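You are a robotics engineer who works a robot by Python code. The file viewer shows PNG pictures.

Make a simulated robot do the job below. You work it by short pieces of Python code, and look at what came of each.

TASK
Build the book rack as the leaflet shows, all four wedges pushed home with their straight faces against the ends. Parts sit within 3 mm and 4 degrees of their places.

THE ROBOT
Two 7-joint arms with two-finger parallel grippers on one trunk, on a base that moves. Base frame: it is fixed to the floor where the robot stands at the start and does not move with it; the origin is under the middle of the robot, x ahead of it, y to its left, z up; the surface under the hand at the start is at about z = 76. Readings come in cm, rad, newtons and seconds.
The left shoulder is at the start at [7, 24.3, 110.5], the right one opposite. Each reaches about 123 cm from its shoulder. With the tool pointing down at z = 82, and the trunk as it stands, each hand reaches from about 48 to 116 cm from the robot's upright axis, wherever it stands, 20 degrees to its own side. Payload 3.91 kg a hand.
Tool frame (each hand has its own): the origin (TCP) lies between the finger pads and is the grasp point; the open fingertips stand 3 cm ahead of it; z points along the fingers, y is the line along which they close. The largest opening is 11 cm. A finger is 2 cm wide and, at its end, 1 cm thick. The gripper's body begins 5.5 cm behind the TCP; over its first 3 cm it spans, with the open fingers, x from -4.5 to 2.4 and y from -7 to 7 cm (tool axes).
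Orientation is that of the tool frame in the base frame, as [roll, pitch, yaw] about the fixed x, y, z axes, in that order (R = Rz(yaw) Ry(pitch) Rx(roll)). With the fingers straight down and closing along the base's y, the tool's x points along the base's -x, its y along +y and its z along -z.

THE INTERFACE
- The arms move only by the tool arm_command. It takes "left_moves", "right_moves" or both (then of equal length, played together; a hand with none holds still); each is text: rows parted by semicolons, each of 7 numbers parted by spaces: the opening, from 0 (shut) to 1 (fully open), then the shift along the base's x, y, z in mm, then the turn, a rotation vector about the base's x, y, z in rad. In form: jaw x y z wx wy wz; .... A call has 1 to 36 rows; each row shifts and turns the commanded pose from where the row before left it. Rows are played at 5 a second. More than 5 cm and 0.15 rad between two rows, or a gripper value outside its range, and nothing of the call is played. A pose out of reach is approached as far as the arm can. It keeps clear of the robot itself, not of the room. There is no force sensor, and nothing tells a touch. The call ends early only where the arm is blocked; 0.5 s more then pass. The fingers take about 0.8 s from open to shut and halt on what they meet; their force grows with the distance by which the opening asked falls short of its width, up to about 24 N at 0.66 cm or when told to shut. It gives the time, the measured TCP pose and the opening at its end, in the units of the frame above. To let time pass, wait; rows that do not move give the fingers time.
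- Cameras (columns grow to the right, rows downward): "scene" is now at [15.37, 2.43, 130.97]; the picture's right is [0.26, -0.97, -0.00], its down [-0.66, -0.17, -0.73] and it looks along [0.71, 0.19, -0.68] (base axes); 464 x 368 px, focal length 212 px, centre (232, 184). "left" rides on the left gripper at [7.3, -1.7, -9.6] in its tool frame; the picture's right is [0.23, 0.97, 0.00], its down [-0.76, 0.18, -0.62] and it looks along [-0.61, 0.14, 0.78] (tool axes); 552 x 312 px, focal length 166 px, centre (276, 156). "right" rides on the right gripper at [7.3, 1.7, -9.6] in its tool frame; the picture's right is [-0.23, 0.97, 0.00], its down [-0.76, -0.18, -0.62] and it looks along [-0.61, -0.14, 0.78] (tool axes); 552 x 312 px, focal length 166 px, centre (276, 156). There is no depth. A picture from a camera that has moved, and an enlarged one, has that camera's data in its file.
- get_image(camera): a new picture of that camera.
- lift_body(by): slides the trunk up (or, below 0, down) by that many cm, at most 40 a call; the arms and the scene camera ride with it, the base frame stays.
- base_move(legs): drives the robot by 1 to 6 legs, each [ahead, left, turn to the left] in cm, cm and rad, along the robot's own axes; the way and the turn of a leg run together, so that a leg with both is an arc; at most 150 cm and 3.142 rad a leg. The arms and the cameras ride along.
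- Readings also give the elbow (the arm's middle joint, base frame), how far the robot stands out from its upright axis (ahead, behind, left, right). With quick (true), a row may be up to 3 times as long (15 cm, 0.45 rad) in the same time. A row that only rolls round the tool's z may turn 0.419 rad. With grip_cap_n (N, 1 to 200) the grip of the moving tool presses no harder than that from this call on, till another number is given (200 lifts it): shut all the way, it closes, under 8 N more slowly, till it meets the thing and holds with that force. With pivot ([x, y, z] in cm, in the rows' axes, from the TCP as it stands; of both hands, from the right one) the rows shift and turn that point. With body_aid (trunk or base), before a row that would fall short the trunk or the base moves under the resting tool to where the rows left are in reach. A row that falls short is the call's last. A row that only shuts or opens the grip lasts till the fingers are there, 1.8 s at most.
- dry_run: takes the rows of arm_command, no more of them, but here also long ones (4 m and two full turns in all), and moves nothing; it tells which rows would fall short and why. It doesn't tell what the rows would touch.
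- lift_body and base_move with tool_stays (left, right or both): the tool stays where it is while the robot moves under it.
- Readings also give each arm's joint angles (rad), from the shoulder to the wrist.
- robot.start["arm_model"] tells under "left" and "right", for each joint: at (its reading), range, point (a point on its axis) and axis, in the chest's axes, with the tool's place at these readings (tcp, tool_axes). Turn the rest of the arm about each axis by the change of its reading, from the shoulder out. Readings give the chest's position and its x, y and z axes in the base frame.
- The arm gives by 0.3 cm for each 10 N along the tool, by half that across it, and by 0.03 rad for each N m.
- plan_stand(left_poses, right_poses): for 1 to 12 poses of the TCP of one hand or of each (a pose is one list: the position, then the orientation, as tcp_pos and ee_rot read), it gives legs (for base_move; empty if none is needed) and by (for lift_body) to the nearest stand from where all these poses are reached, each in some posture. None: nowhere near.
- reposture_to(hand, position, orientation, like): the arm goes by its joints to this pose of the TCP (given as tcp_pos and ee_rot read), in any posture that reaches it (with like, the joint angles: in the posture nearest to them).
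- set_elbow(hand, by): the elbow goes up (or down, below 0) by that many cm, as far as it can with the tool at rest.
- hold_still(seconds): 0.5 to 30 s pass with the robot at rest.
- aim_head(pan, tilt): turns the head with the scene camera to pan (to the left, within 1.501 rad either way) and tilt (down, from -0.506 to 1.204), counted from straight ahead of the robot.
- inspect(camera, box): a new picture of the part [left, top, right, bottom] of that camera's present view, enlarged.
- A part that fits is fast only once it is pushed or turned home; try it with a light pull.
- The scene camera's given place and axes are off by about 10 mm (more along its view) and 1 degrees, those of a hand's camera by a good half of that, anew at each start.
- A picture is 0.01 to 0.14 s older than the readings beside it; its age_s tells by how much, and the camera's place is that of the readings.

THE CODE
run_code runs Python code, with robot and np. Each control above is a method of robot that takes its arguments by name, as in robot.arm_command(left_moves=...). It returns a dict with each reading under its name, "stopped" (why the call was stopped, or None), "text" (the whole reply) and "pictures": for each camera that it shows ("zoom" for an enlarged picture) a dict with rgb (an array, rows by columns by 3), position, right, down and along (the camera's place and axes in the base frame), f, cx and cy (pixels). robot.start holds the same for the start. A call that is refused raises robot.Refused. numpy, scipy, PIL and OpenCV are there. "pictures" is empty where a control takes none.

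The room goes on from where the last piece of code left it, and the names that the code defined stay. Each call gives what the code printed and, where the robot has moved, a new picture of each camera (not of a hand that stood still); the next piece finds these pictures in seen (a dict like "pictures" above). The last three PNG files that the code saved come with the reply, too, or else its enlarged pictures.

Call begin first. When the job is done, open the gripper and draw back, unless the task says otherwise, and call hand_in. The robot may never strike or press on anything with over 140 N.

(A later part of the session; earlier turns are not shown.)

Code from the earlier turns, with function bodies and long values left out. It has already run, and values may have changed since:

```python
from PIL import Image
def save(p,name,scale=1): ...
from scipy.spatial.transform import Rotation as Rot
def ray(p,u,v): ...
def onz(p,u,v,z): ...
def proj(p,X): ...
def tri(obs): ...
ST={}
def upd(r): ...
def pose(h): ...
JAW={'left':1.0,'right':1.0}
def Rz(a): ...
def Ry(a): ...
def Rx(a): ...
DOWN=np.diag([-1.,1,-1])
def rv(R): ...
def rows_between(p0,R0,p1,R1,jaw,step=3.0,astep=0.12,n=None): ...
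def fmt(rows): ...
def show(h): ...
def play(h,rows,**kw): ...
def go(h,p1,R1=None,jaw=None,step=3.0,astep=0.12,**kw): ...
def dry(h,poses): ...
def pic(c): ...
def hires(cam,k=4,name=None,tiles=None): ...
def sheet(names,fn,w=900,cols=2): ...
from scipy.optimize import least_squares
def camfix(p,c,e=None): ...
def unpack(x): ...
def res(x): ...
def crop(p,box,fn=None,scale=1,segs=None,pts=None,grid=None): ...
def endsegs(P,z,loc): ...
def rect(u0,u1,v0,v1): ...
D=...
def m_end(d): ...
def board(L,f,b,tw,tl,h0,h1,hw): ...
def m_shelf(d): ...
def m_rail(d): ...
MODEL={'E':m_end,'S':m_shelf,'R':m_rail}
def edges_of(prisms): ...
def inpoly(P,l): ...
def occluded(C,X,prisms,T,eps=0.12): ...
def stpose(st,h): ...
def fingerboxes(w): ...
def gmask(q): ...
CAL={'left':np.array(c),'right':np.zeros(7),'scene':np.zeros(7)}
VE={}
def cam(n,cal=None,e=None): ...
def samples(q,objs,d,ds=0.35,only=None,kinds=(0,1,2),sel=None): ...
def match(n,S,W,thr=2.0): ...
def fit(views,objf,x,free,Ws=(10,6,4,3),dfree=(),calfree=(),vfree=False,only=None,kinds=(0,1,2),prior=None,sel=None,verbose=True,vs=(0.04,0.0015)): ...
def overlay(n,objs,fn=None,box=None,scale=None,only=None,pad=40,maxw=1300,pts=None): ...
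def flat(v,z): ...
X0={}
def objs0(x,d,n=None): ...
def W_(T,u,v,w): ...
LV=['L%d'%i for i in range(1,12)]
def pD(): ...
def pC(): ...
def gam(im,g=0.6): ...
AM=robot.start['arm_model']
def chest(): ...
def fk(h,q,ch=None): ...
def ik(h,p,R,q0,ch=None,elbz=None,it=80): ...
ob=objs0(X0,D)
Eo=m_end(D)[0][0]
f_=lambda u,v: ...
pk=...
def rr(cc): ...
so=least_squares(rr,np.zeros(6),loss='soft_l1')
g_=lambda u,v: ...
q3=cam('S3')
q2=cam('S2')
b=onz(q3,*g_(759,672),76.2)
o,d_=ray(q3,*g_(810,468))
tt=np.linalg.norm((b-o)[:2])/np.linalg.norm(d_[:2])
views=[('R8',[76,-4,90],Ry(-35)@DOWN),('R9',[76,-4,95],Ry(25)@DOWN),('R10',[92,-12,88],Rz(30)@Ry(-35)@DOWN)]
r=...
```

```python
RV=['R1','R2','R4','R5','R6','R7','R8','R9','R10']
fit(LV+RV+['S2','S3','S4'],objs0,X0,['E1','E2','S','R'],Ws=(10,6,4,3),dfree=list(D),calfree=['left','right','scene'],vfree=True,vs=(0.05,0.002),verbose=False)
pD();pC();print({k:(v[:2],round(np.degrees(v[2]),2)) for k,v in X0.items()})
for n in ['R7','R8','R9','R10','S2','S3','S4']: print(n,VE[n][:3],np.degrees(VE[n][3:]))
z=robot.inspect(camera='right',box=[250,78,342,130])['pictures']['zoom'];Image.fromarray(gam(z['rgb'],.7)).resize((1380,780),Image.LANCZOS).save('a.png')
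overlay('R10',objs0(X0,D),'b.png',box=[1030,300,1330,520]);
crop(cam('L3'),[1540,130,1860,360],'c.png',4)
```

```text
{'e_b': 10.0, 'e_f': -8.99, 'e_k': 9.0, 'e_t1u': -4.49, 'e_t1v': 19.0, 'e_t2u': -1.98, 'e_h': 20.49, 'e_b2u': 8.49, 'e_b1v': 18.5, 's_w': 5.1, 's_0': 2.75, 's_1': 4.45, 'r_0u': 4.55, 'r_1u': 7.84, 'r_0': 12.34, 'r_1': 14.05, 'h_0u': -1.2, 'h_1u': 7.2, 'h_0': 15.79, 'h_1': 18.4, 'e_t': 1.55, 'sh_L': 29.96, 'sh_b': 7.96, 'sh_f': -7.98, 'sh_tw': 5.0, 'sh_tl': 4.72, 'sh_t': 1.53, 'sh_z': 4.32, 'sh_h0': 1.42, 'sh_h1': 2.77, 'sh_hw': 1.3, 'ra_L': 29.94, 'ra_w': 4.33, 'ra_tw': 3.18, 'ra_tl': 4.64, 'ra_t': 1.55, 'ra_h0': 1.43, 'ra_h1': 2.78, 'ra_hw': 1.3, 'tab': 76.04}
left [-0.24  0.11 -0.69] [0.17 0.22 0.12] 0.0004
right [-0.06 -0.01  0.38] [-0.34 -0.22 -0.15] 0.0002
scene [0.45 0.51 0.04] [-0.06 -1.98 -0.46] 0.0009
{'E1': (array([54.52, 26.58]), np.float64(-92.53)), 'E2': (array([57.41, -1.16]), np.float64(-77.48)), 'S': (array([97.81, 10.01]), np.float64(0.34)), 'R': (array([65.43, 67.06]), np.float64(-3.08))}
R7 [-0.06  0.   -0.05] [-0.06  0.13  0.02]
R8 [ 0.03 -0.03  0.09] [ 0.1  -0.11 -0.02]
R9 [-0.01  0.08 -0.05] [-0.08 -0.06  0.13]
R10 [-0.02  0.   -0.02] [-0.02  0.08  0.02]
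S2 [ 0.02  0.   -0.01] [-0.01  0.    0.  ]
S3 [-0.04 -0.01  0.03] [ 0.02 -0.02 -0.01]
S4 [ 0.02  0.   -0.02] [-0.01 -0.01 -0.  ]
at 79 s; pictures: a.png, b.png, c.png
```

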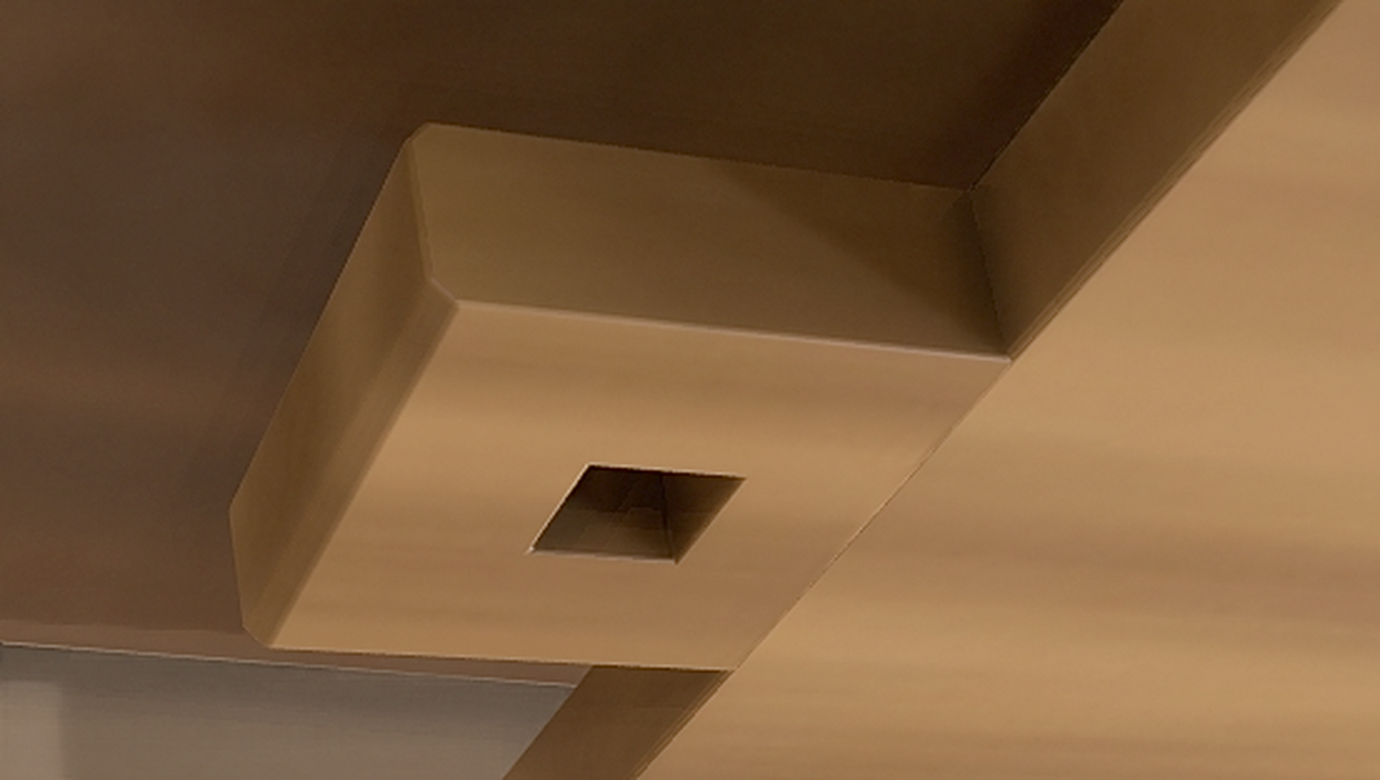

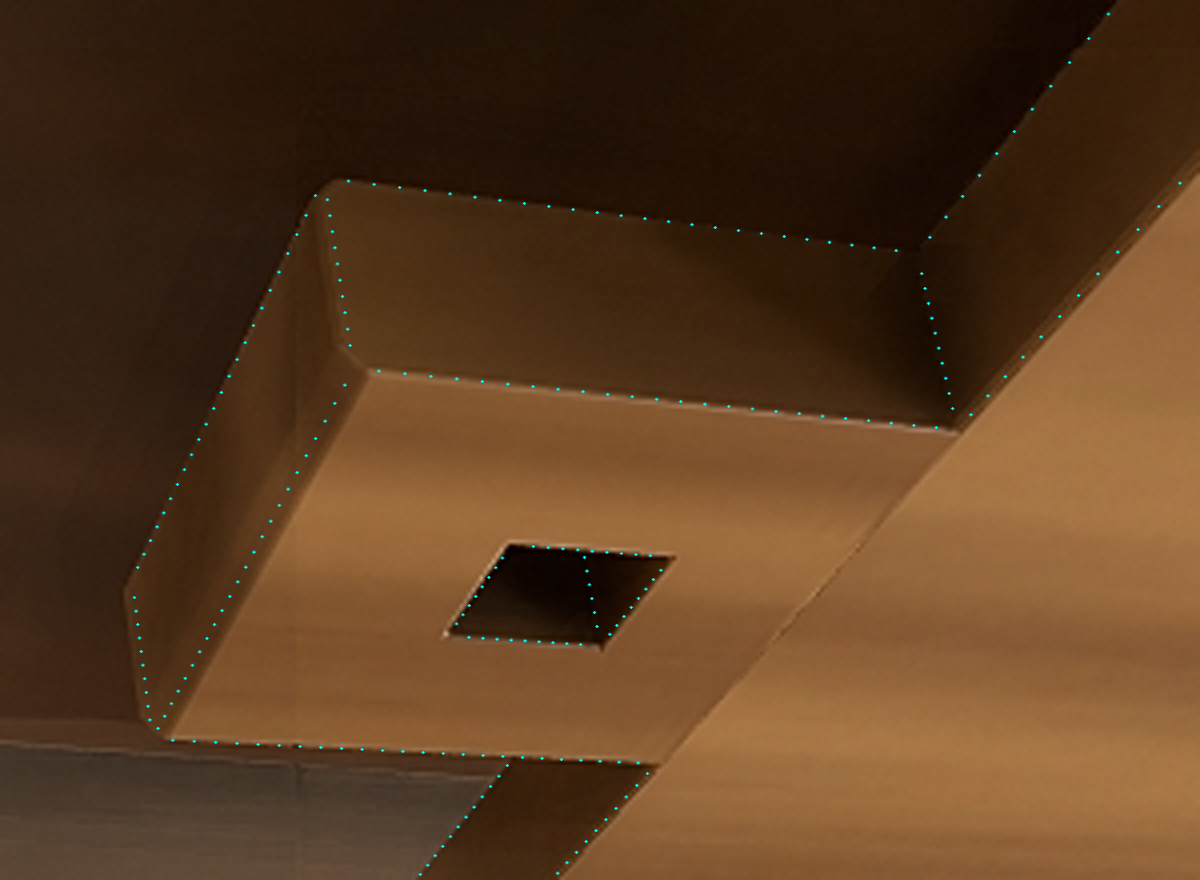

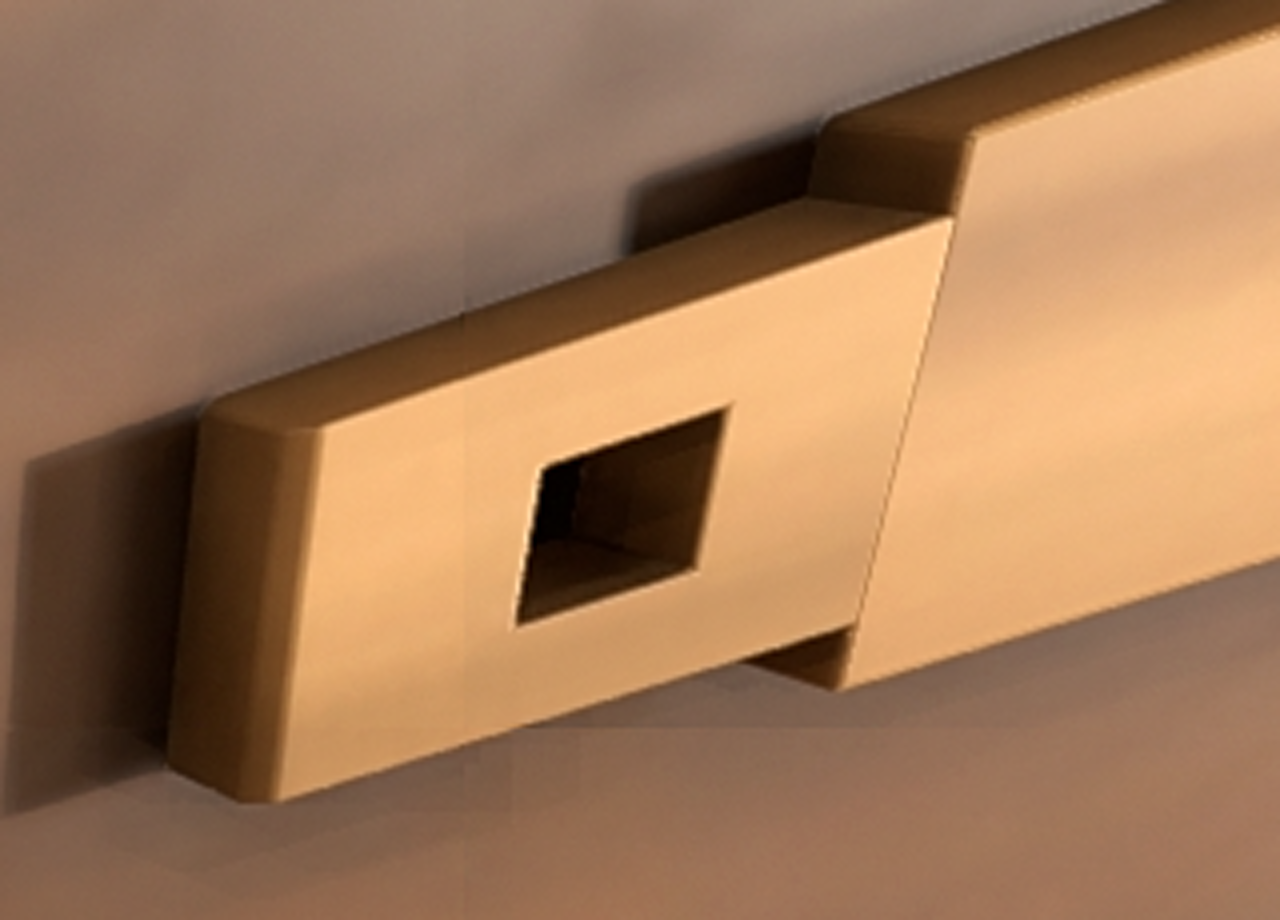

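```python
D.update(e_t=1.58,sh_t=1.58,ra_t=1.58,sh_z=4.37,sh_tl=4.6,ra_tl=4.6,tab=76.02,sh_L=29.98,ra_L=29.98)
def tips(L,tw,w0,w1): return [([rect(-tw/2+.03,tw/2-.03,*sorted([sg*(L/2+4.2),sg*(L/2+4.79)]))],w0+.2,w1-.2) for sg in(1,-1)]
def m_shelf(d): return [(board(d['sh_L'],d['sh_f'],d['sh_b'],d['sh_tw'],d['sh_tl'],d['sh_h0'],d['sh_h1'],d['sh_hw']),d['sh_z']-d['sh_t'],d['sh_z'])]+tips(d['sh_L'],d['sh_tw'],d['sh_z']-d['sh_t'],d['sh_z'])
def m_rail(d): return [(board(d['ra_L'],-d['ra_w']/2,d['ra_w']/2,d['ra_tw'],d['ra_tl'],d['ra_h0'],d['ra_h1'],d['ra_hw']),-d['ra_t']/2,d['ra_t']/2)]+tips(d['ra_L'],d['ra_tw'],-d['ra_t']/2,d['ra_t']/2)
MODEL.update(S=m_shelf,R=m_rail)
def rel(h,dp=(0,0,0),w=(0,0,0),n=1,jaw=None,pause=0,**kw):
    if jaw is not None: JAW[h]=jaw
    rows=[[JAW[h],*(np.array(dp)*10/n),*(np.radians(w)/n)]]*n+[[JAW[h],0,0,0,0,0,0]]*pause
    return play(h,rows,**kw)
go('right',[90,-8,94],Rz(-90)@DOWN);show('right')
p0,R0=pose('right');tot=np.zeros(3)
for d_ in [(0,0,0),(0,0,0),(.1,0,0),(.1,0,0),(.1,0,0),(-.1,0,0),(-.1,0,0),(-.1,0,0),(.05,0,0),(.05,0,0),(0,0,.1),(0,0,.1),(0,0,-.1),(0,0,-.1),(0,.1,0),(0,.1,0),(0,-.1,0),(0,-.1,0)]:
    rel('right',d_,pause=1);tot+=d_;p,R=pose('right');print(tot,p-p0,np.degrees(rv(R@R0.T)),ST['clock'],ST['chest position'])
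```

```text
right err [0.14 0.09 0.04] [-0.17  0.15 -0.22] w 11.0
right p [90.14 -7.91 94.04] rpy [-179.85    0.17   89.78] w 11.0 q [1.216, 0.435, -1.173, 1.407, -1.934, 1.742, -0.693] elb [54.93, -43.78, 106.43]
[0. 0. 0.] [0.01 0.03 0.02] [0.   0.06 0.11] 84.1 [1.07, 0.48, 122.53]
[0. 0. 0.] [0.01 0.02 0.03] [0.   0.06 0.11] 84.6 [1.07, 0.47, 122.53]
[0.1 0.  0. ] [0.01 0.02 0.03] [0.   0.06 0.11] 85.1 [1.07, 0.47, 122.53]
[0.2 0.  0. ] [ 0.22  0.09 -0.07] [0.   0.06 0.11] 85.6 [1.07, 0.48, 122.53]
[0.3 0.  0. ] [ 0.28 -0.04 -0.04] [0.   0.06 0.11] 86.1 [1.07, 0.47, 122.53]
[0.2 0.  0. ] [ 0.2   0.2  -0.04] [0.   0.06 0.11] 86.6 [1.07, 0.48, 122.53]
[0.1 0.  0. ] [ 0.15  0.03 -0.04] [0.   0.06 0.11] 87.1 [1.07, 0.47, 122.53]
[0. 0. 0.] [-0.05 -0.01 -0.03] [0.   0.06 0.11] 87.9 [1.07, 0.47, 122.53]
[0.05 0.   0.  ] [-0.05  0.   -0.02] [0.   0.06 0.11] 88.4 [1.07, 0.47, 122.53]
[0.1 0.  0. ] [-0.05  0.09 -0.01] [0.   0.06 0.11] 89.1 [1.07, 0.48, 122.53]
[0.1 0.  0.1] [-0.03  0.    0.06] [0.   0.06 0.11] 89.7 [1.07, 0.47, 122.53]
[0.1 0.  0.2] [0.04 0.08 0.24] [-0.   -0.06  0.11] 90.2 [1.07, 0.47, 122.53]
[0.1 0.  0.1] [0.04 0.15 0.13] [0.   0.06 0.11] 90.7 [1.07, 0.47, 122.53]
[0.1 0.  0. ] [0.06 0.13 0.08] [0.   0.06 0.11] 91.3 [1.07, 0.47, 122.53]
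[0.1 0.1 0. ] [0.01 0.17 0.01] [0.   0.06 0.11] 91.8 [1.07, 0.48, 122.53]
[0.1 0.2 0. ] [-0.09  0.17  0.11] [0.   0.06 0.11] 92.3 [1.07, 0.47, 122.53]
[0.1 0.1 0. ] [-0.09  0.15  0.11] [0.   0.06 0.11] 92.8 [1.07, 0.47, 122.53]
[0.1 0.  0. ] [0.02 0.13 0.15] [0.   0.06 0.11] 93.3 [1.07, 0.47, 122.53]
at 93 s; pictures: scene, right
```

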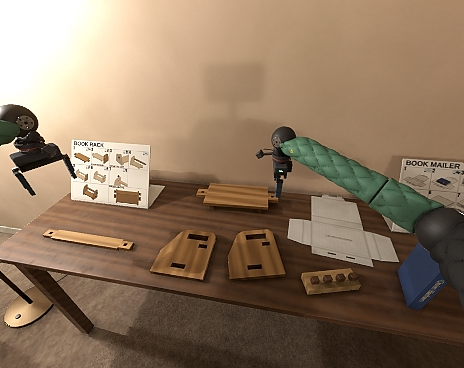

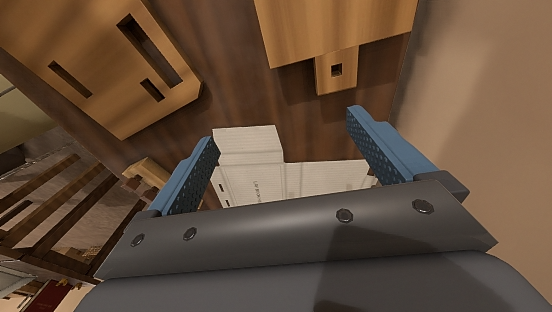

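```python
CMD={h:pose(h) for h in('left','right')}
def _acc(h,rows):
    p,R=CMD[h]
    for r in rows: p=p+np.array(r[1:4])/10;R=Rot.from_rotvec(r[4:7]).as_matrix()@R
    CMD[h]=(p,R)
def play2(L=None,Rr=None,**kw):
    n=len(L if L is not None else Rr)
    for i in range(0,n,36):
        a={}
        if L is not None: a['left_moves']=fmt(L[i:i+36])
        if Rr is not None: a['right_moves']=fmt(Rr[i:i+36])
        r=upd(robot.arm_command(**a,**kw))
        if r['stopped']:
            print('STOPPED',r['stopped']);
            for h,x in(('left',L),('right',Rr)):
                if x is not None: CMD[h]=pose(h)
            raise RuntimeError('stopped: %s'%r['stopped'])
        if L is not None: _acc('left',L[i:i+36])
        if Rr is not None: _acc('right',Rr[i:i+36])
    return r
def play(h,rows,**kw): return play2(rows,None,**kw) if h=='left' else play2(None,rows,**kw)
def dev(h):
    p,R=pose(h);return p-CMD[h][0],np.degrees(rv(R@CMD[h][1].T))
def sync(h,a=1.):
    dp,w=dev(h);CMD[h]=(CMD[h][0]+a*dp,Rot.from_rotvec(np.radians(w)*a).as_matrix()@CMD[h][1])
OBST={'book':([53,-53,76],[67,-47,96.3]),'leafL':([87,51,76],[107,96,104]),'leafR':([84,-100,76],[105,-56,104]),'wall':([108.5,-200,0],[130,200,250]),'table':([48,-100,60],[110,101,76])}
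def clear(h,q=None):
    p,R,pts,_=fk(h,ST[h+'_joint angles'] if q is None else q)
    t=np.linspace(0,1,14)[:,None]
    C=np.vstack([pts[1]+(pts[3]-pts[1])*t,pts[3]+(pts[5]-pts[3])*t])+[.5,0,-.5];rad=np.r_[np.linspace(8,7.5,14),np.linspace(7.5,5,14)]
    return {k:round(float((np.linalg.norm(C-np.clip(C,*b),axis=1)-rad).min()),1) for k,b in OBST.items()}
def show(h):
    p,R=pose(h); print(h,'p',p,'dev',*dev(h),'w',ST[h+'_grip_width'],'q',ST[h+'_joint angles'],'elb',ST[h+'_elbow'],{k:v for k,v in clear(h).items() if v<8})
def path(h,poses,jaw=None,step=3.,astep=.12):
    if jaw is not None: JAW[h]=jaw
    p0,R0=CMD[h];rows=[]
    for p,R in poses:
        rows+=rows_between(p0,R0,p,R,JAW[h],step,astep);p0,R0=np.array(p,float),R
    return rows
def go(h,p1,R1=None,jaw=None,step=3.0,astep=0.12,free=True,quiet=False,**kw):
    r=play(h,path(h,[(p1,CMD[h][1] if R1 is None else R1)],jaw,step,astep),**kw)
    if not quiet: show(h)
    if free: sync(h,0.3)
    return r
def dry(h,poses):
    p0,R0=CMD[h];rows=[]
    for p,R in poses:
        rows+=rows_between(p0,R0,p,R,JAW[h],n=1);p0,R0=np.array(p,float),R
    r=robot.dry_run(**{h+'_moves':fmt(rows)}); print(r['text']); return 'every row' in r['text']
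def elbow(h,by):
    r=upd(robot.set_elbow(hand=h,by=by));
    if r['stopped']: print(r['stopped'])
    show(h)
show('right');elbow('right',12)
def campose(n,objs,only=None,Ws=(6,3)):
    VE.pop(n,None);fit([n],lambda x,d,v:objs,{},[],Ws=Ws,vfree=True,vs=(1,0.03),verbose=False,only=only);return cam(n)
top=lambda i,j:j<2
tot=np.zeros(3);q0=None
for d_ in [(0,0,0),(.05,0,0),(.05,0,0),(.1,0,0),(-.05,0,0),(-.05,0,0),(-.1,0,0),(0,0,.05),(0,0,.05),(0,0,-.05),(0,0,-.05)]:
    rel('right',d_,pause=1);tot+=d_;hires('right',4,'T',tiles=top);q=campose('T',objs0(X0,D),only=['E2','S'])
    if q0 is None:q0=q
    B=lambda q:np.c_[q['right'],q['down'],q['along']]
    print(tot*10,(q['position']-q0['position'])*10,np.degrees(rv(B(q)@B(q0).T)),dev('right')[0]*10)
```

```text
right p [90.16 -7.78 94.19] dev [0. 0. 0.] [0. 0. 0.] w 11.0 q [1.218, 0.435, -1.175, 1.407, -1.934, 1.74, -0.693] elb [54.91, -44.0, 106.59] {'book': 3.0}
right p [90.17 -7.79 94.26] dev [ 0.01 -0.01  0.07] [-0.   -0.11  0.  ] w 11.0 q [1.491, 0.478, -1.604, 1.407, -1.635, 1.487, -0.635] elb [56.8, -45.85, 118.2] {}
[0. 0. 0.] [0. 0. 0.] [0. 0. 0.] [-0.6  0.  -0.9]
[0.5 0.  0. ] [-0.04  0.02 -0.05] [ 0.01  0.01 -0.  ] [-1.2  0.  -0.9]
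[1. 0. 0.] [1.34 0.08 0.17] [-0.02  0.01  0.01] [ 0.5 -0.3 -1. ]
[2. 0. 0.] [ 2.04 -0.17 -0.1 ] [-0.02  0.01  0.01] [-0.4  0.  -1.4]
[1.5 0.  0. ] [ 1.86 -0.65 -0.26] [ 0.04 -0.01  0.02] [-0.3  0.5 -1.8]
[1. 0. 0.] [1.04 0.4  0.04] [-0.02  0.    0.02] [ 0.   0.2 -1.4]
[0. 0. 0.] [ 0.34  0.04 -0.4 ] [-0.    0.01  0.01] [-1.1 -0.2 -2.3]
[0.  0.  0.5] [ 0.33  0.05 -0.44] [-0.01  0.02  0.01] [-1.1 -0.2 -2.9]
[0. 0. 1.] [0.44 0.82 0.93] [-0.03  0.01  0.02] [-0.4  0.7 -2. ]
[0.  0.  0.5] [0.17 0.55 0.43] [-0.  0.  0.] [-0.7  1.2 -0.8]
[0. 0. 0.] [-0.29  0.91  0.02] [0.   0.01 0.01] [-0.7  1.2 -0.3]
at 101 s; pictures: scene, 619_zoom.png, 620_zoom.png, 621_zoom.png
```

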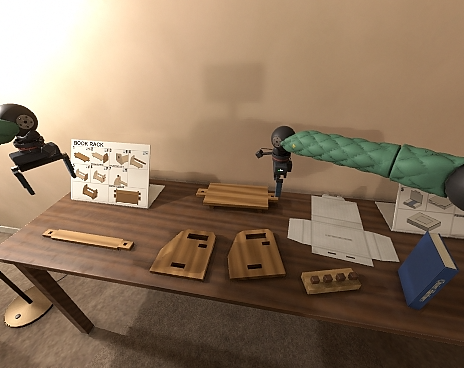

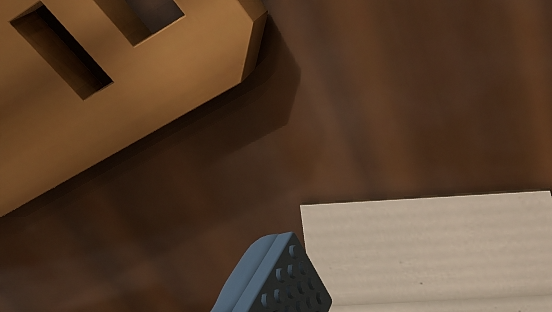

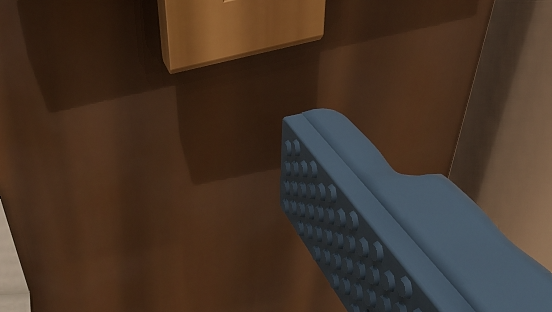

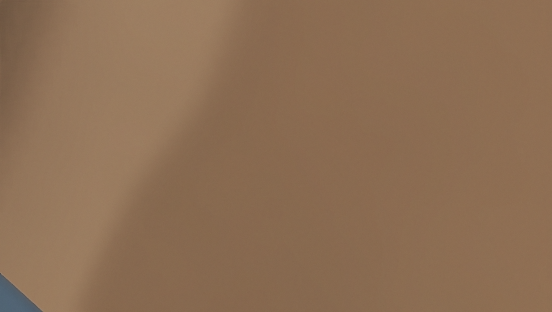

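```python
TAB=D['tab']
PINCH=np.array([[-1,0,0],[0,1,0],[0,0,-1.]]).T   # tool axes in the end's frame
def endR(yaw,tilt): return Rz(yaw)@Rx(tilt)      # yaw of u; tilt 0 = flat, 90 = upright
seq=[([74,25,90],endR(-92.5,0)@PINCH),([74,25,79.2],endR(-92.5,0)@PINCH),([70,25,91],endR(-92.5,45)@PINCH),([66,25,95.5],endR(-92.5,90)@PINCH),([70,25,101],endR(-45,90)@PINCH),([75,32,101],endR(0,90)@PINCH),([91,32,95.5],endR(0,90)@PINCH),([91,25,95.5],endR(0,90)@PINCH),([91,-12,95.5],endR(0,90)@PINCH)]
dry('right',seq)
def trace(h,seq,q=None,elbz=115):
    q=ST[h+'_joint angles'] if q is None else q
    for p,R in seq:
        q,e,pts=ik(h,np.array(p,float),R,q,elbz=elbz);print(np.array(p),q,round(e,2),pts[3],{k:v for k,v in clear(h,q).items() if v<6})
    return q
trace('right',seq)
print('right wedge')
WG=lambda yaw,th=40:Rz(yaw)@Ry(-th)@DOWN
seq=[([58,-28,95],DOWN),([57,-28,83],WG(13)),([70,-15,95],WG(50)),([90,-7,83.5],WG(90)),([96,-7,93],WG(90))]
dry('right',seq);trace('right',seq)
print('left wedge')
seq=[([65,10,100],DOWN),([56,-20,83],WG(13)),([70,15,95],WG(-40)),([90,31,83.5],WG(-90)),([96,31,93],WG(-90))]
dry('left',seq);trace('left',seq);
```

```text
right hand would fall short: row 5, 6, 7, 8, 9 (row 5: joint 2, 3, 5 at its end (1 is at the shoulder); short by 3.7 cm and 0.454 rad; another posture of the arm reaches the last pose; with body_aid the robot looks for a place from which the rows are in reach)
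[74 25 90] [ 1.44  0.05 -1.65  1.42 -1.69  1.46 -0.15] 0.0 [ 60.87 -22.92 115.  ] {}
[74.  25.  79.2] [ 1.45  0.   -1.89  1.34 -1.62  1.23 -0.16] 0.0 [ 60.76 -20.25 115.  ] {}
[70 25 91] [ 1.45  0.06 -1.79  1.76 -2.5   1.57  0.29] 0.0 [ 60.87 -23.15 115.  ] {}
[66.  25.  95.5] [ 1.46 -0.04 -2.    1.86 -2.83  1.98  0.41] 18.03 [ 60.61 -18.3  115.09] {}
[ 70  25 101] [ 1.45  0.31 -1.86  2.04 -2.83  1.01  0.28] 33.37 [ 59.24 -36.91 114.99] {}
[ 75  32 101] [ 1.44  0.23 -1.81  1.53 -2.41 -0.36 -0.88] 0.0 [ 60.13 -32.68 115.  ] {}
[91.  32.  95.5] [ 1.46  0.03 -1.99  0.97 -2.49 -0.74 -0.64] 0.0 [ 60.84 -21.85 115.  ] {}
[91.  25.  95.5] [ 1.46  0.15 -1.95  1.08 -2.56 -0.74 -0.63] 0.0 [ 60.65 -28.68 115.  ] {}
[ 91.  -12.   95.5] [ 1.42  0.67 -1.86  1.26 -2.83 -1.01 -0.48] 1.63 [ 51.29 -54.37 115.01] {'book': 4.0}
right wedge
right hand would fall short: row 4, 5 (row 4: joint 7 at its end (1 is at the shoulder); short by 18.3 cm and 0.524 rad; another posture of the arm reaches the last pose; with body_aid the robot looks for a place from which the rows are in reach)
[ 58 -28  95] [ 1.25  1.13 -1.39  2.25 -1.75  1.56 -2.03] 0.0 [ 32.53 -71.07 115.  ] {}
[ 57 -28  83] [ 1.24  1.24 -1.85  2.37 -2.81  0.97 -1.8 ] 0.0 [ 26.53 -73.82 115.  ] {}
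[ 70 -15  95] [ 1.32  1.02 -1.55  2.14 -2.02  0.81 -2.78] 0.0 [ 37.89 -67.79 115.  ] {}
[90.  -7.  83.5] [ 1.42  0.57 -1.81  1.33 -0.95  0.82 -2.97] 39.64 [ 54.09 -49.81 114.78] {}
[96 -7 93] [ 1.41  0.52 -1.58  1.2  -1.05  1.04 -2.97] 38.17 [ 55.33 -47.46 114.85] {}
left wedge
left hand would fall short: row 4, 5 (row 4: joint 7 at its end (1 is at the shoulder); short by 19.6 cm and 0.611 rad; another posture of the arm reaches the last pose; with body_aid the robot looks for a place from which the rows are in reach)
[ 65  10 100] [ 1.39  0.72 -1.43  2.07 -1.68  1.66 -1.81] 0.0 [ 49.75  57.51 115.  ] {}
[ 56 -20  83] [ 1.46 -0.   -1.99  1.94 -2.37  1.69 -0.84] 0.0 [ 60.77  21.11 115.  ] {}
[70 15 95] [ 1.35  0.99 -1.59  2.18 -2.2   0.89 -2.47] 0.0 [ 39.29  67.8  115.  ] {}
[90.  31.  83.5] [ 1.4   0.81 -1.77  1.27 -0.85  1.01 -2.97] 48.1 [ 46.43  61.37 114.74] {'leafL': 0.6}
[96 31 93] [ 1.39  0.74 -1.54  1.13 -0.97  1.21 -2.97] 45.81 [ 48.9   58.54 114.81] {'leafL': 0.9}
at 101 s; pictures: scene
```

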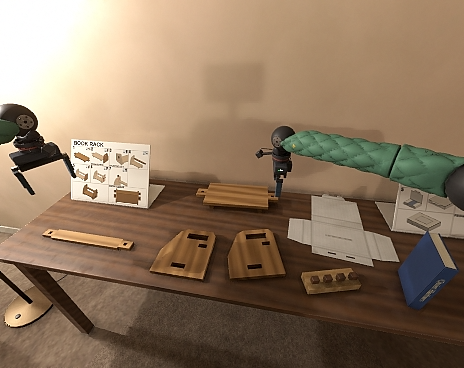

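```python
PINCH=np.array([[1,0,0],[0,-1,0],[0,0,-1.]]).T
def flip(q,k=1):
    q=np.array(q,float).copy();q[4]+=np.pi;q[5]*=-1;q[6]+=k*np.pi;return q
qr=np.array([1.44,0.05,-1.65,1.42,1.45,-1.46,-0.15])
seq=[([74,25,90],endR(-92.5,0)@PINCH),([74,25,79.2],endR(-92.5,0)@PINCH),([74,25,91],endR(-92.5,45)@PINCH),([72,25,95],endR(-85,70)@PINCH),([70,25,95.5],endR(-70,90)@PINCH),([70,25,101],endR(-45,90)@PINCH),([70,25,101],endR(-25,90)@PINCH),([75,32,101],endR(0,90)@PINCH),([91,32,95.5],endR(0,90)@PINCH),([91,25,95.5],endR(0,90)@PINCH),([91,-12,95.5],endR(0,90)@PINCH)]
trace('right',seq,qr)
print('E2')
seq=[([76.6,2,79.2],endR(-77.5,0)@PINCH),([76,2,91],endR(-77.5,45)@PINCH),([72,2,95.5],endR(-70,90)@PINCH),([70,0,101],endR(-45,90)@PINCH),([70,0,101],endR(-25,90)@PINCH),([75,-12,101],endR(0,90)@PINCH),([91,-12,95.5],endR(0,90)@PINCH),([91,-5,95.5],endR(0,90)@PINCH)]
trace('right',seq,qr)
print('right wedge')
seq=[([57,-28,83],WG(13)),([70,-15,95],WG(50)),([90,-7,83.5],WG(90)),([96,-7,93],WG(90))]
trace('right',seq,flip([1.24,1.24,-1.85,2.37,-2.81,0.97,-1.8]))
print('left wedge')
seq=[([56,-20,83],WG(13)),([70,15,95],WG(-40)),([90,31,83.5],WG(-90)),([96,31,93],WG(-90)),([90,31,83.5],WG(-90,32)),([96,31,93],WG(-90,32))]
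trace('left',seq,flip([1.46,0,-1.99,1.94,-2.37,1.69,-0.84]));
print('rail')
seq=[([65,70,79.2],Rz(-93)@DOWN),([75,30,105],Rz(-90)@DOWN),([96,12,91],Rz(-90)@DOWN),([97.8,27.5,82],Rz(-90)@DOWN)]
trace('left',seq,[1.38,1.46,-1.3,1.74,1.55,-1.64,-1.3]);
```

```text
[74 25 90] [ 1.44  0.05 -1.65  1.42  1.45 -1.46 -0.15] 0.0 [ 60.87 -22.91 115.  ] {}
[74.  25.  79.2] [ 1.45 -0.   -1.89  1.34  1.53 -1.23 -0.16] 0.0 [ 60.76 -20.24 115.  ] {}
[74 25 91] [ 1.44  0.06 -1.78  1.68  0.64 -1.51  0.23] 0.0 [ 60.87 -23.33 115.  ] {}
[72 25 95] [ 1.45  0.08 -1.86  1.82  0.17 -1.6   0.29] 0.0 [ 60.87 -24.28 115.  ] {}
[70.  25.  95.5] [ 1.46  0.12 -2.    1.88 -0.29 -1.49  0.38] 0.0 [ 60.79 -26.76 115.  ] {}
[ 70  25 101] [ 1.45  0.3  -1.87  1.95 -0.44 -0.95  0.33] 0.0 [ 59.37 -36.39 115.  ] {}
[ 70  25 101] [ 1.44  0.37 -1.85  1.9  -0.74 -0.51  0.58] 0.0 [ 58.32 -40.12 115.  ] {}
[ 75  32 101] [ 1.44  0.23 -1.81  1.53 -2.41 -0.36  2.26] 0.0 [ 60.13 -32.68 115.  ] {}
[91.  32.  95.5] [ 1.46  0.03 -1.99  0.97 -2.49 -0.74  2.5 ] 0.0 [ 60.84 -21.85 115.  ] {}
[91.  25.  95.5] [ 1.46  0.15 -1.95  1.08 -2.56 -0.74  2.51] 0.0 [ 60.65 -28.68 115.  ] {}
[ 91.  -12.   95.5] [ 1.42  0.67 -1.86  1.26 -2.83 -1.01  2.66] 1.63 [ 51.29 -54.37 115.01] {'book': 4.0}
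E2
[76.6  2.  79.2] [ 1.44  0.39 -1.86  1.6   1.44 -1.24 -0.55] 0.0 [ 57.93 -41.28 115.  ] {}
[76  2 91] [ 1.42  0.55 -1.76  1.99  0.54 -1.21 -0.08] 0.0 [ 54.51 -49.1  115.  ] {}
[72.   2.  95.5] [ 1.44  0.58 -2.01  2.12 -0.49 -1.31  0.39] 0.0 [ 53.69 -50.58 115.  ] {}
[ 70   0 101] [ 1.4   0.81 -1.85  2.18 -0.66 -0.69  0.42] 0.0 [ 46.42 -60.39 115.  ] {}
[ 70   0 101] [ 1.39  0.85 -1.8   2.08 -1.35 -0.3   1.08] 0.0 [ 44.77 -62.08 115.  ] {}
[ 75 -12 101] [ 1.36  0.94 -1.71  1.77 -2.83 -0.75  2.73] 7.92 [ 41.31 -65.2  115.07] {'book': 4.0}
[ 91.  -12.   95.5] [ 1.42  0.67 -1.86  1.26 -2.83 -1.01  2.66] 1.63 [ 51.29 -54.37 115.01] {'book': 4.0}
[91.  -5.  95.5] [ 1.43  0.59 -1.87  1.27 -2.82 -0.93  2.63] 0.0 [ 53.54 -50.84 115.  ] {}
right wedge
[ 57 -28  83] [ 1.24  1.24 -1.85  2.37  0.33 -0.97  1.34] 0.0 [ 26.54 -73.82 115.  ] {}
[ 70 -15  95] [ 1.32  1.02 -1.55  2.14  1.13 -0.81  0.36] 0.0 [ 37.89 -67.78 115.  ] {}
[90.  -7.  83.5] [ 1.43  0.57 -1.82  1.33  2.2  -0.82 -1.16] 0.0 [ 54.16 -49.75 115.  ] {}
[96 -7 93] [ 1.41  0.52 -1.59  1.2   2.1  -1.03 -1.11] 0.0 [ 55.36 -47.45 115.  ] {}
left wedge
[ 56 -20  83] [ 1.46 -0.   -1.99  1.94  0.77 -1.69  2.3 ] 0.0 [ 60.77  21.11 115.  ] {}
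[70 15 95] [ 1.35  0.99 -1.59  2.18  0.94 -0.89  0.67] 0.0 [ 39.29  67.8  115.  ] {}
[90.  31.  83.5] [ 1.41  0.81 -1.78  1.27  2.3  -1.01 -1.44] 0.0 [ 46.52  61.32 115.  ] {'leafL': 0.5}
[96 31 93] [ 1.4   0.74 -1.55  1.13  2.18 -1.21 -1.36] 0.0 [ 48.93  58.54 115.  ] {'leafL': 1.0}
[90.  31.  83.5] [ 1.41  0.8  -1.74  1.3   2.1  -1.04 -1.3 ] 0.0 [ 46.76  61.06 115.  ] {'leafL': 2.2}
[96 31 93] [ 1.4   0.73 -1.52  1.15  2.01 -1.26 -1.26] 0.0 [ 49.3   58.09 115.  ] {'leafL': 3.0}
rail
[65.  70.  79.2] [ 0.92  1.39 -1.27  1.62  1.43 -1.24 -1.39] 0.0 [ 18.41  77.26 115.  ] {}
[ 75  30 105] [ 1.33  0.93 -1.22  1.86  1.47 -1.76 -0.67] 0.0 [ 41.49  66.08 115.  ] {}
[96 12 91] [ 1.43  0.42 -1.56  1.18  1.46 -1.48 -0.81] 0.0 [ 57.49  43.58 115.  ] {}
[97.8 27.5 82. ] [ 1.43  0.54 -1.76  1.08  1.59 -1.29 -1.02] 0.0 [ 54.96  49.29 115.  ] {'wall': 5.2}
at 101 s; pictures: none, as the robot has not moved
```

```python
PINCH=np.array([[-1,0,0],[0,1,0],[0,0,-1.]]).T
def repost(h,p,R,q0,elbz=118):
    q,e,pts=ik(h,np.array(p,float),R,q0,elbz=elbz);print('ik',q,e)
    r=upd(robot.reposture_to(hand=h,position=[float(a) for a in p],orientation=[float(a) for a in Rot.from_matrix(R).as_euler('xyz')],like=[float(a) for a in q]))
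    CMD[h]=(np.array(p,float),R);print(r['stopped']);show(h);sync(h,.5)
go('left',[64,45,116],Rz(60)@DOWN)
repost('left',[64,42,116],Rz(-90)@DOWN,[1.3,1.2,-1.3,2.0,1.5,-1.8,-0.8])
seq=[([74,25,79.2],endR(-92.5,0)@PINCH),([73,28,88],endR(-80,30)@PINCH),([72,32,90],endR(-45,40)@PINCH),([70,35,90],endR(-10,40)@PINCH),([70,33,94],endR(0,65)@PINCH),([70,32,95.5],endR(0,90)@PINCH),([91,32,95.5],endR(0,90)@PINCH),([91,25,95.5],endR(0,90)@PINCH)]
trace('right',seq);dry('right',[([74,25,94],endR(-92.5,0)@PINCH)]+seq)
seq=[([76.6,2,79.2],endR(-77.5,0)@PINCH),([74,5,88],endR(-70,30)@PINCH),([72,8,90],endR(-40,40)@PINCH),([69,10,90],endR(-5,40)@PINCH),([69,4,94],endR(0,65)@PINCH),([69,-2,95.5],endR(0,90)@PINCH),([72,-13,97],endR(0,90)@PINCH),([91,-13,97],endR(0,90)@PINCH),([91,-5,95.5],endR(0,90)@PINCH)]
trace('right',seq);dry('right',[([76,2,94],endR(-77.5,0)@PINCH)]+seq)
```

```text
left p [ 63.96  44.95 116.01] dev [-0.04 -0.05  0.01] [-0.    0.11  0.19] w 11.0 q [1.482, 1.29, -1.204, 2.046, -1.468, 1.827, -1.33] elb [25.38, 75.22, 122.6] {}
ik [ 1.27  1.2  -0.96  2.04  1.62 -1.91 -0.75] 4.0979792543485535e-07
None
left p [ 64.07  42.   116.09] dev [0.07 0.   0.09] [-0.06 -0.21 -0.16] w 11.0 q [1.443, 1.246, -1.15, 2.066, 1.669, -1.847, -0.749] elb [27.55, 74.39, 121.54] {}
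[74.  25.  79.2] [ 1.45 -0.01 -1.89  1.33 -1.62  1.23 -0.16] 0.0 [ 60.68 -20.22 115.  ] {}
[73 28 88] [ 1.44  0.04 -1.77  1.6  -2.24  1.32 -0.03] 0.0 [ 60.79 -22.49 115.  ] {}
[72 32 90] [ 1.44  0.09 -1.77  1.66 -2.33  0.94 -0.5 ] 0.0 [ 60.79 -25.51 115.  ] {}
[70 35 90] [ 1.44  0.09 -1.76  1.57 -1.81  0.68 -1.41] 0.0 [ 60.8  -25.45 115.  ] {}
[70 33 94] [ 1.44  0.21 -1.8   1.62 -1.16  0.22 -2.17] 0.0 [ 60.28 -31.56 115.  ] {}
[70.  32.  95.5] [ 1.45  0.22 -1.93  1.6   1.07  0.4  -2.97] 42.46 [ 60.14 -32.17 114.64] {}
[91.  32.  95.5] [ 1.45  0.02 -1.98  0.96  0.64  0.74 -2.97] 23.94 [ 60.74 -21.89 114.78] {}
[91.  25.  95.5] [ 1.45  0.15 -1.94  1.08  0.57  0.74 -2.97] 23.68 [ 60.57 -28.74 114.78] {}
every row is in reach
[76.6  2.  79.2] [ 1.44  0.39 -1.86  1.59 -1.7   1.24 -0.55] 0.0 [ 57.95 -41.3  115.  ] {}
[74  5 88] [ 1.43  0.49 -1.76  1.92 -2.29  1.17 -0.31] 0.0 [ 55.96 -46.32 115.  ] {}
[72  8 90] [ 1.42  0.55 -1.76  1.97 -2.29  0.83 -0.76] 0.0 [ 54.46 -49.33 115.  ] {}
[69 10 90] [ 1.42  0.55 -1.74  1.89 -1.65  0.68 -1.75] 0.0 [ 54.52 -49.23 115.  ] {}
[69  4 94] [ 1.41  0.73 -1.77  1.91 -0.8   0.38 -2.68] 0.0 [ 49.22 -57.32 115.  ] {}
[69.  -2.  95.5] [ 1.39  0.82 -1.88  1.87  0.39  0.57 -2.97] 27.29 [ 45.91 -61.05 114.67] {'book': 3.7}
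[ 72 -13  97] [ 1.36  0.96 -1.79  1.81  0.19  0.74 -2.97] 20.93 [ 40.17 -66.27 114.79] {'book': 1.3}
[ 91 -13  97] [ 1.41  0.69 -1.81  1.27  0.22  1.01 -2.97] 18.12 [ 50.58 -55.5  114.85] {'book': 4.1}
[91.  -5.  95.5] [ 1.43  0.59 -1.87  1.27  0.31  0.93 -2.97] 20.18 [ 53.53 -50.96 114.83] {'book': 5.9}
every row is in reach
at 109 s; pictures: scene, left
```

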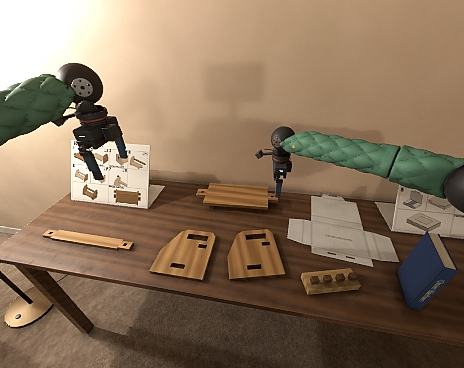

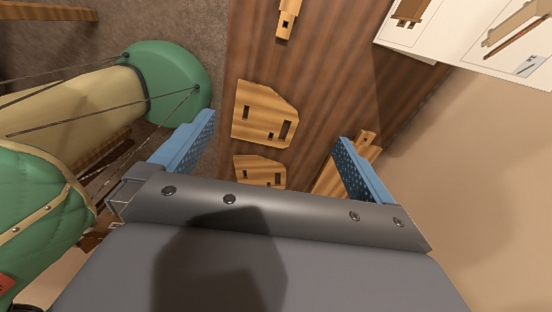

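```python
def go2(pl,Rl,pr,Rr_,jl=None,jr=None,step=3.,astep=.12,free=True,**kw):
    if jl is not None: JAW['left']=jl
    if jr is not None: JAW['right']=jr
    a=(*CMD['left'],pl,CMD['left'][1] if Rl is None else Rl,JAW['left']);b=(*CMD['right'],pr,CMD['right'][1] if Rr_ is None else Rr_,JAW['right'])
    n=max(len(rows_between(*a,step,astep)),len(rows_between(*b,step,astep)))
    r=play2(rows_between(*a,n=n),rows_between(*b,n=n),**kw);show('left');show('right')
    if free: sync('left',.3);sync('right',.3)
    return r
TS=objs0(X0,D)['S'];Rg=TS[1]@Rz(-90)@DOWN
pl=W_(TS,0,17.7,4.8);pr=W_(TS,0,-17.7,4.8)
go('left',[80,28,100],Rg)
go2(pl+[0,0,7],Rg,pr+[0,0,7],Rg,jl=0.68,jr=0.68)
upd(robot.aim_head(pan=0.12,tilt=0.62))
z=robot.inspect(camera='scene',box=[150,120,310,247]);save(z['pictures']['zoom'],'a.png',2)
```

```text
left p [79.93 28.06 99.83] dev [-0.07  0.06 -0.17] [0.11 0.09 0.13] w 11.0 q [1.323, 0.869, -1.283, 1.77, 1.424, -1.689, -0.698] elb [43.65, 63.09, 114.25] {}
left p [97.62 27.51 87.69] dev [-0.09 -0.2  -0.13] [-0.17  0.2   0.01] w 7.52 q [1.285, 0.588, -1.337, 1.182, 1.319, -1.538, -0.997] elb [52.33, 51.26, 109.89] {'wall': 6.3}
right p [97.95 -7.65 87.56] dev [ 0.03  0.04 -0.26] [-0.17 -0.26  0.01] w 7.52 q [1.426, 0.354, -1.607, 1.117, -1.669, 1.422, -0.806] elb [58.37, -39.57, 114.93] {'wall': 6.1}
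at 115 s; pictures: scene, right, left, a.png
```

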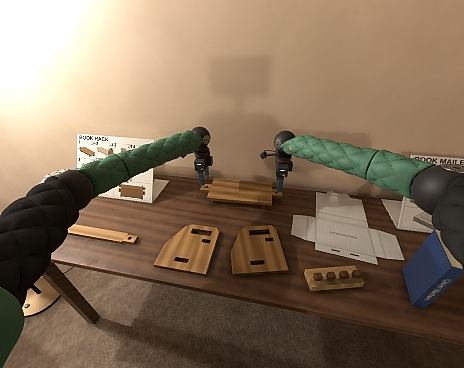

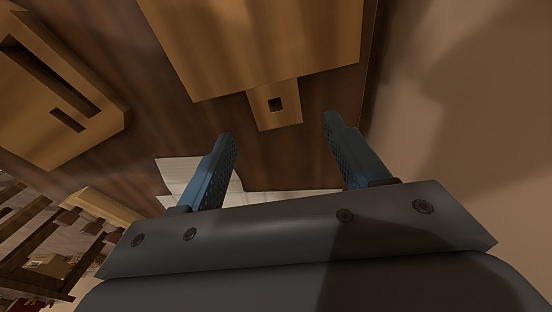

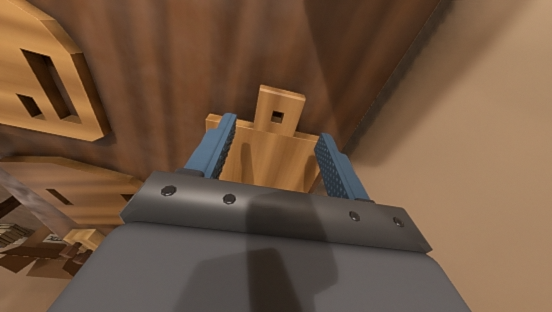

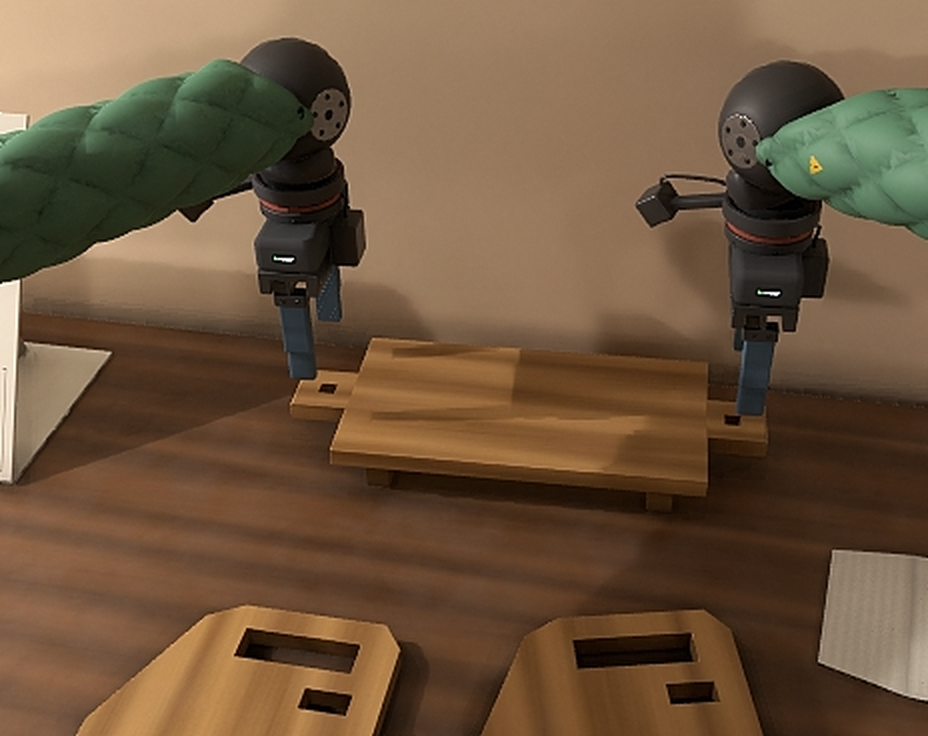

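```python
def jaws(jl=None,jr=None,n=4,**kw):
    if jl is not None: JAW['left']=jl
    if jr is not None: JAW['right']=jr
    r=play2([[jl,0,0,0,0,0,0]]*n if jl is not None else None,[[jr,0,0,0,0,0,0]]*n if jr is not None else None,**kw)
    for h,j in(('left',jl),('right',jr)):
        if j is not None: show(h)
    return r
go2(pl,Rg,pr,Rg,step=1.5)
jaws(0.5,0.5,2);jaws(0,0,6,grip_cap_n=15)
assert 4.5<ST['left_grip_width']<5.3 and 4.5<ST['right_grip_width']<5.3
def rel2(dl,dr,n=1,pause=0,wl=(0,0,0),wr=(0,0,0),**kw):
    f=lambda h,d_,w:[[JAW[h],*(np.array(d_)*10/n),*(np.radians(w)/n)]]*n+[[JAW[h],0,0,0,0,0,0]]*pause
    r=play2(f('left',dl,wl),f('right',dr,wr),**kw);show('left');show('right');return r
rel2([0,0,.7],[0,0,.7],2)
rel2([-7.7,1.2,0],[-7.9,1.2,0],10)
rel2([0,0,-.65],[0,0,-.65],4)
z=robot.inspect(camera='scene',box=[150,120,310,247]);save(z['pictures']['zoom'],'a.png',2)
```

```text
left p [97.58 27.59 80.99] dev [-0.13 -0.12  0.17] [-0.17  0.15  0.01] w 7.52 q [1.23, 0.565, -1.36, 1.124, 1.297, -1.461, -1.021] elb [52.14, 50.22, 107.4] {'wall': 6.2}
right p [97.91 -7.84 80.81] dev [-0.01 -0.15 -0.01] [ 0.17 -0.26  0.13] w 7.52 q [1.361, 0.33, -1.623, 1.058, -1.693, 1.356, -0.834] elb [58.27, -38.11, 111.81] {'wall': 6.1}
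left p [97.6  27.57 81.  ] dev [-0.07 -0.1   0.13] [-0.18  0.16  0.01] w 5.5 q [1.23, 0.564, -1.36, 1.122, 1.299, -1.461, -1.023] elb [52.14, 50.22, 107.4] {'wall': 6.2}
right p [97.96 -7.88 80.84] dev [ 0.04 -0.14  0.02] [ 0.12 -0.07  0.09] w 5.51 q [1.363, 0.33, -1.623, 1.054, -1.691, 1.356, -0.836] elb [58.27, -38.11, 111.81] {'wall': 5.9}
left p [97.63 27.57 80.99] dev [-0.04 -0.1   0.12] [0.05 0.1  0.01] w 5.01 q [1.23, 0.562, -1.36, 1.122, 1.295, -1.461, -1.021] elb [52.37, 49.82, 107.35] {'wall': 6.2}
right p [97.96 -7.88 80.79] dev [ 0.04 -0.14 -0.03] [0.01 0.04 0.09] w 4.96 q [1.363, 0.328, -1.623, 1.052, -1.691, 1.36, -0.838] elb [57.86, -38.2, 111.48] {'wall': 5.9}
left p [97.78 27.91 81.53] dev [ 0.11  0.24 -0.04] [-0.12  0.05 -0.11] w 5.01 q [1.234, 0.567, -1.354, 1.129, 1.299, -1.466, -1.025] elb [52.27, 50.33, 107.65] {'wall': 5.9}
right p [97.95 -7.73 81.48] dev [ 0.03  0.01 -0.04] [-0.11  0.17 -0.14] w 5.0 q [1.37, 0.332, -1.623, 1.066, -1.691, 1.368, -0.824] elb [58.46, -38.29, 111.96] {'wall': 5.8}
left p [90.   28.79 81.77] dev [ 0.03 -0.08  0.2 ] [ 0.17  0.1  -0.34] w 5.01 q [1.192, 0.707, -1.36, 1.395, 1.288, -1.477, -0.901] elb [47.65, 56.68, 107.22] {}
right p [89.88 -6.65 81.47] dev [-0.14 -0.11 -0.05] [ 0.01  0.06 -0.49] w 5.0 q [1.361, 0.435, -1.641, 1.339, -1.73, 1.367, -0.642] elb [56.49, -43.45, 111.97] {'book': 7.9}
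left p [89.99 28.91 81.04] dev [0.02 0.04 0.12] [-0.01  0.1  -0.39] w 5.01 q [1.185, 0.705, -1.36, 1.389, 1.285, -1.466, -0.906] elb [47.45, 56.56, 107.17] {}
right p [90.05 -6.64 80.93] dev [ 0.03 -0.1   0.06] [ 0.01  0.06 -0.37] w 5.0 q [1.356, 0.431, -1.642, 1.333, -1.733, 1.361, -0.642] elb [56.52, -43.42, 111.64] {'book': 7.7}
at 125 s; pictures: scene, right, left, a.png
```

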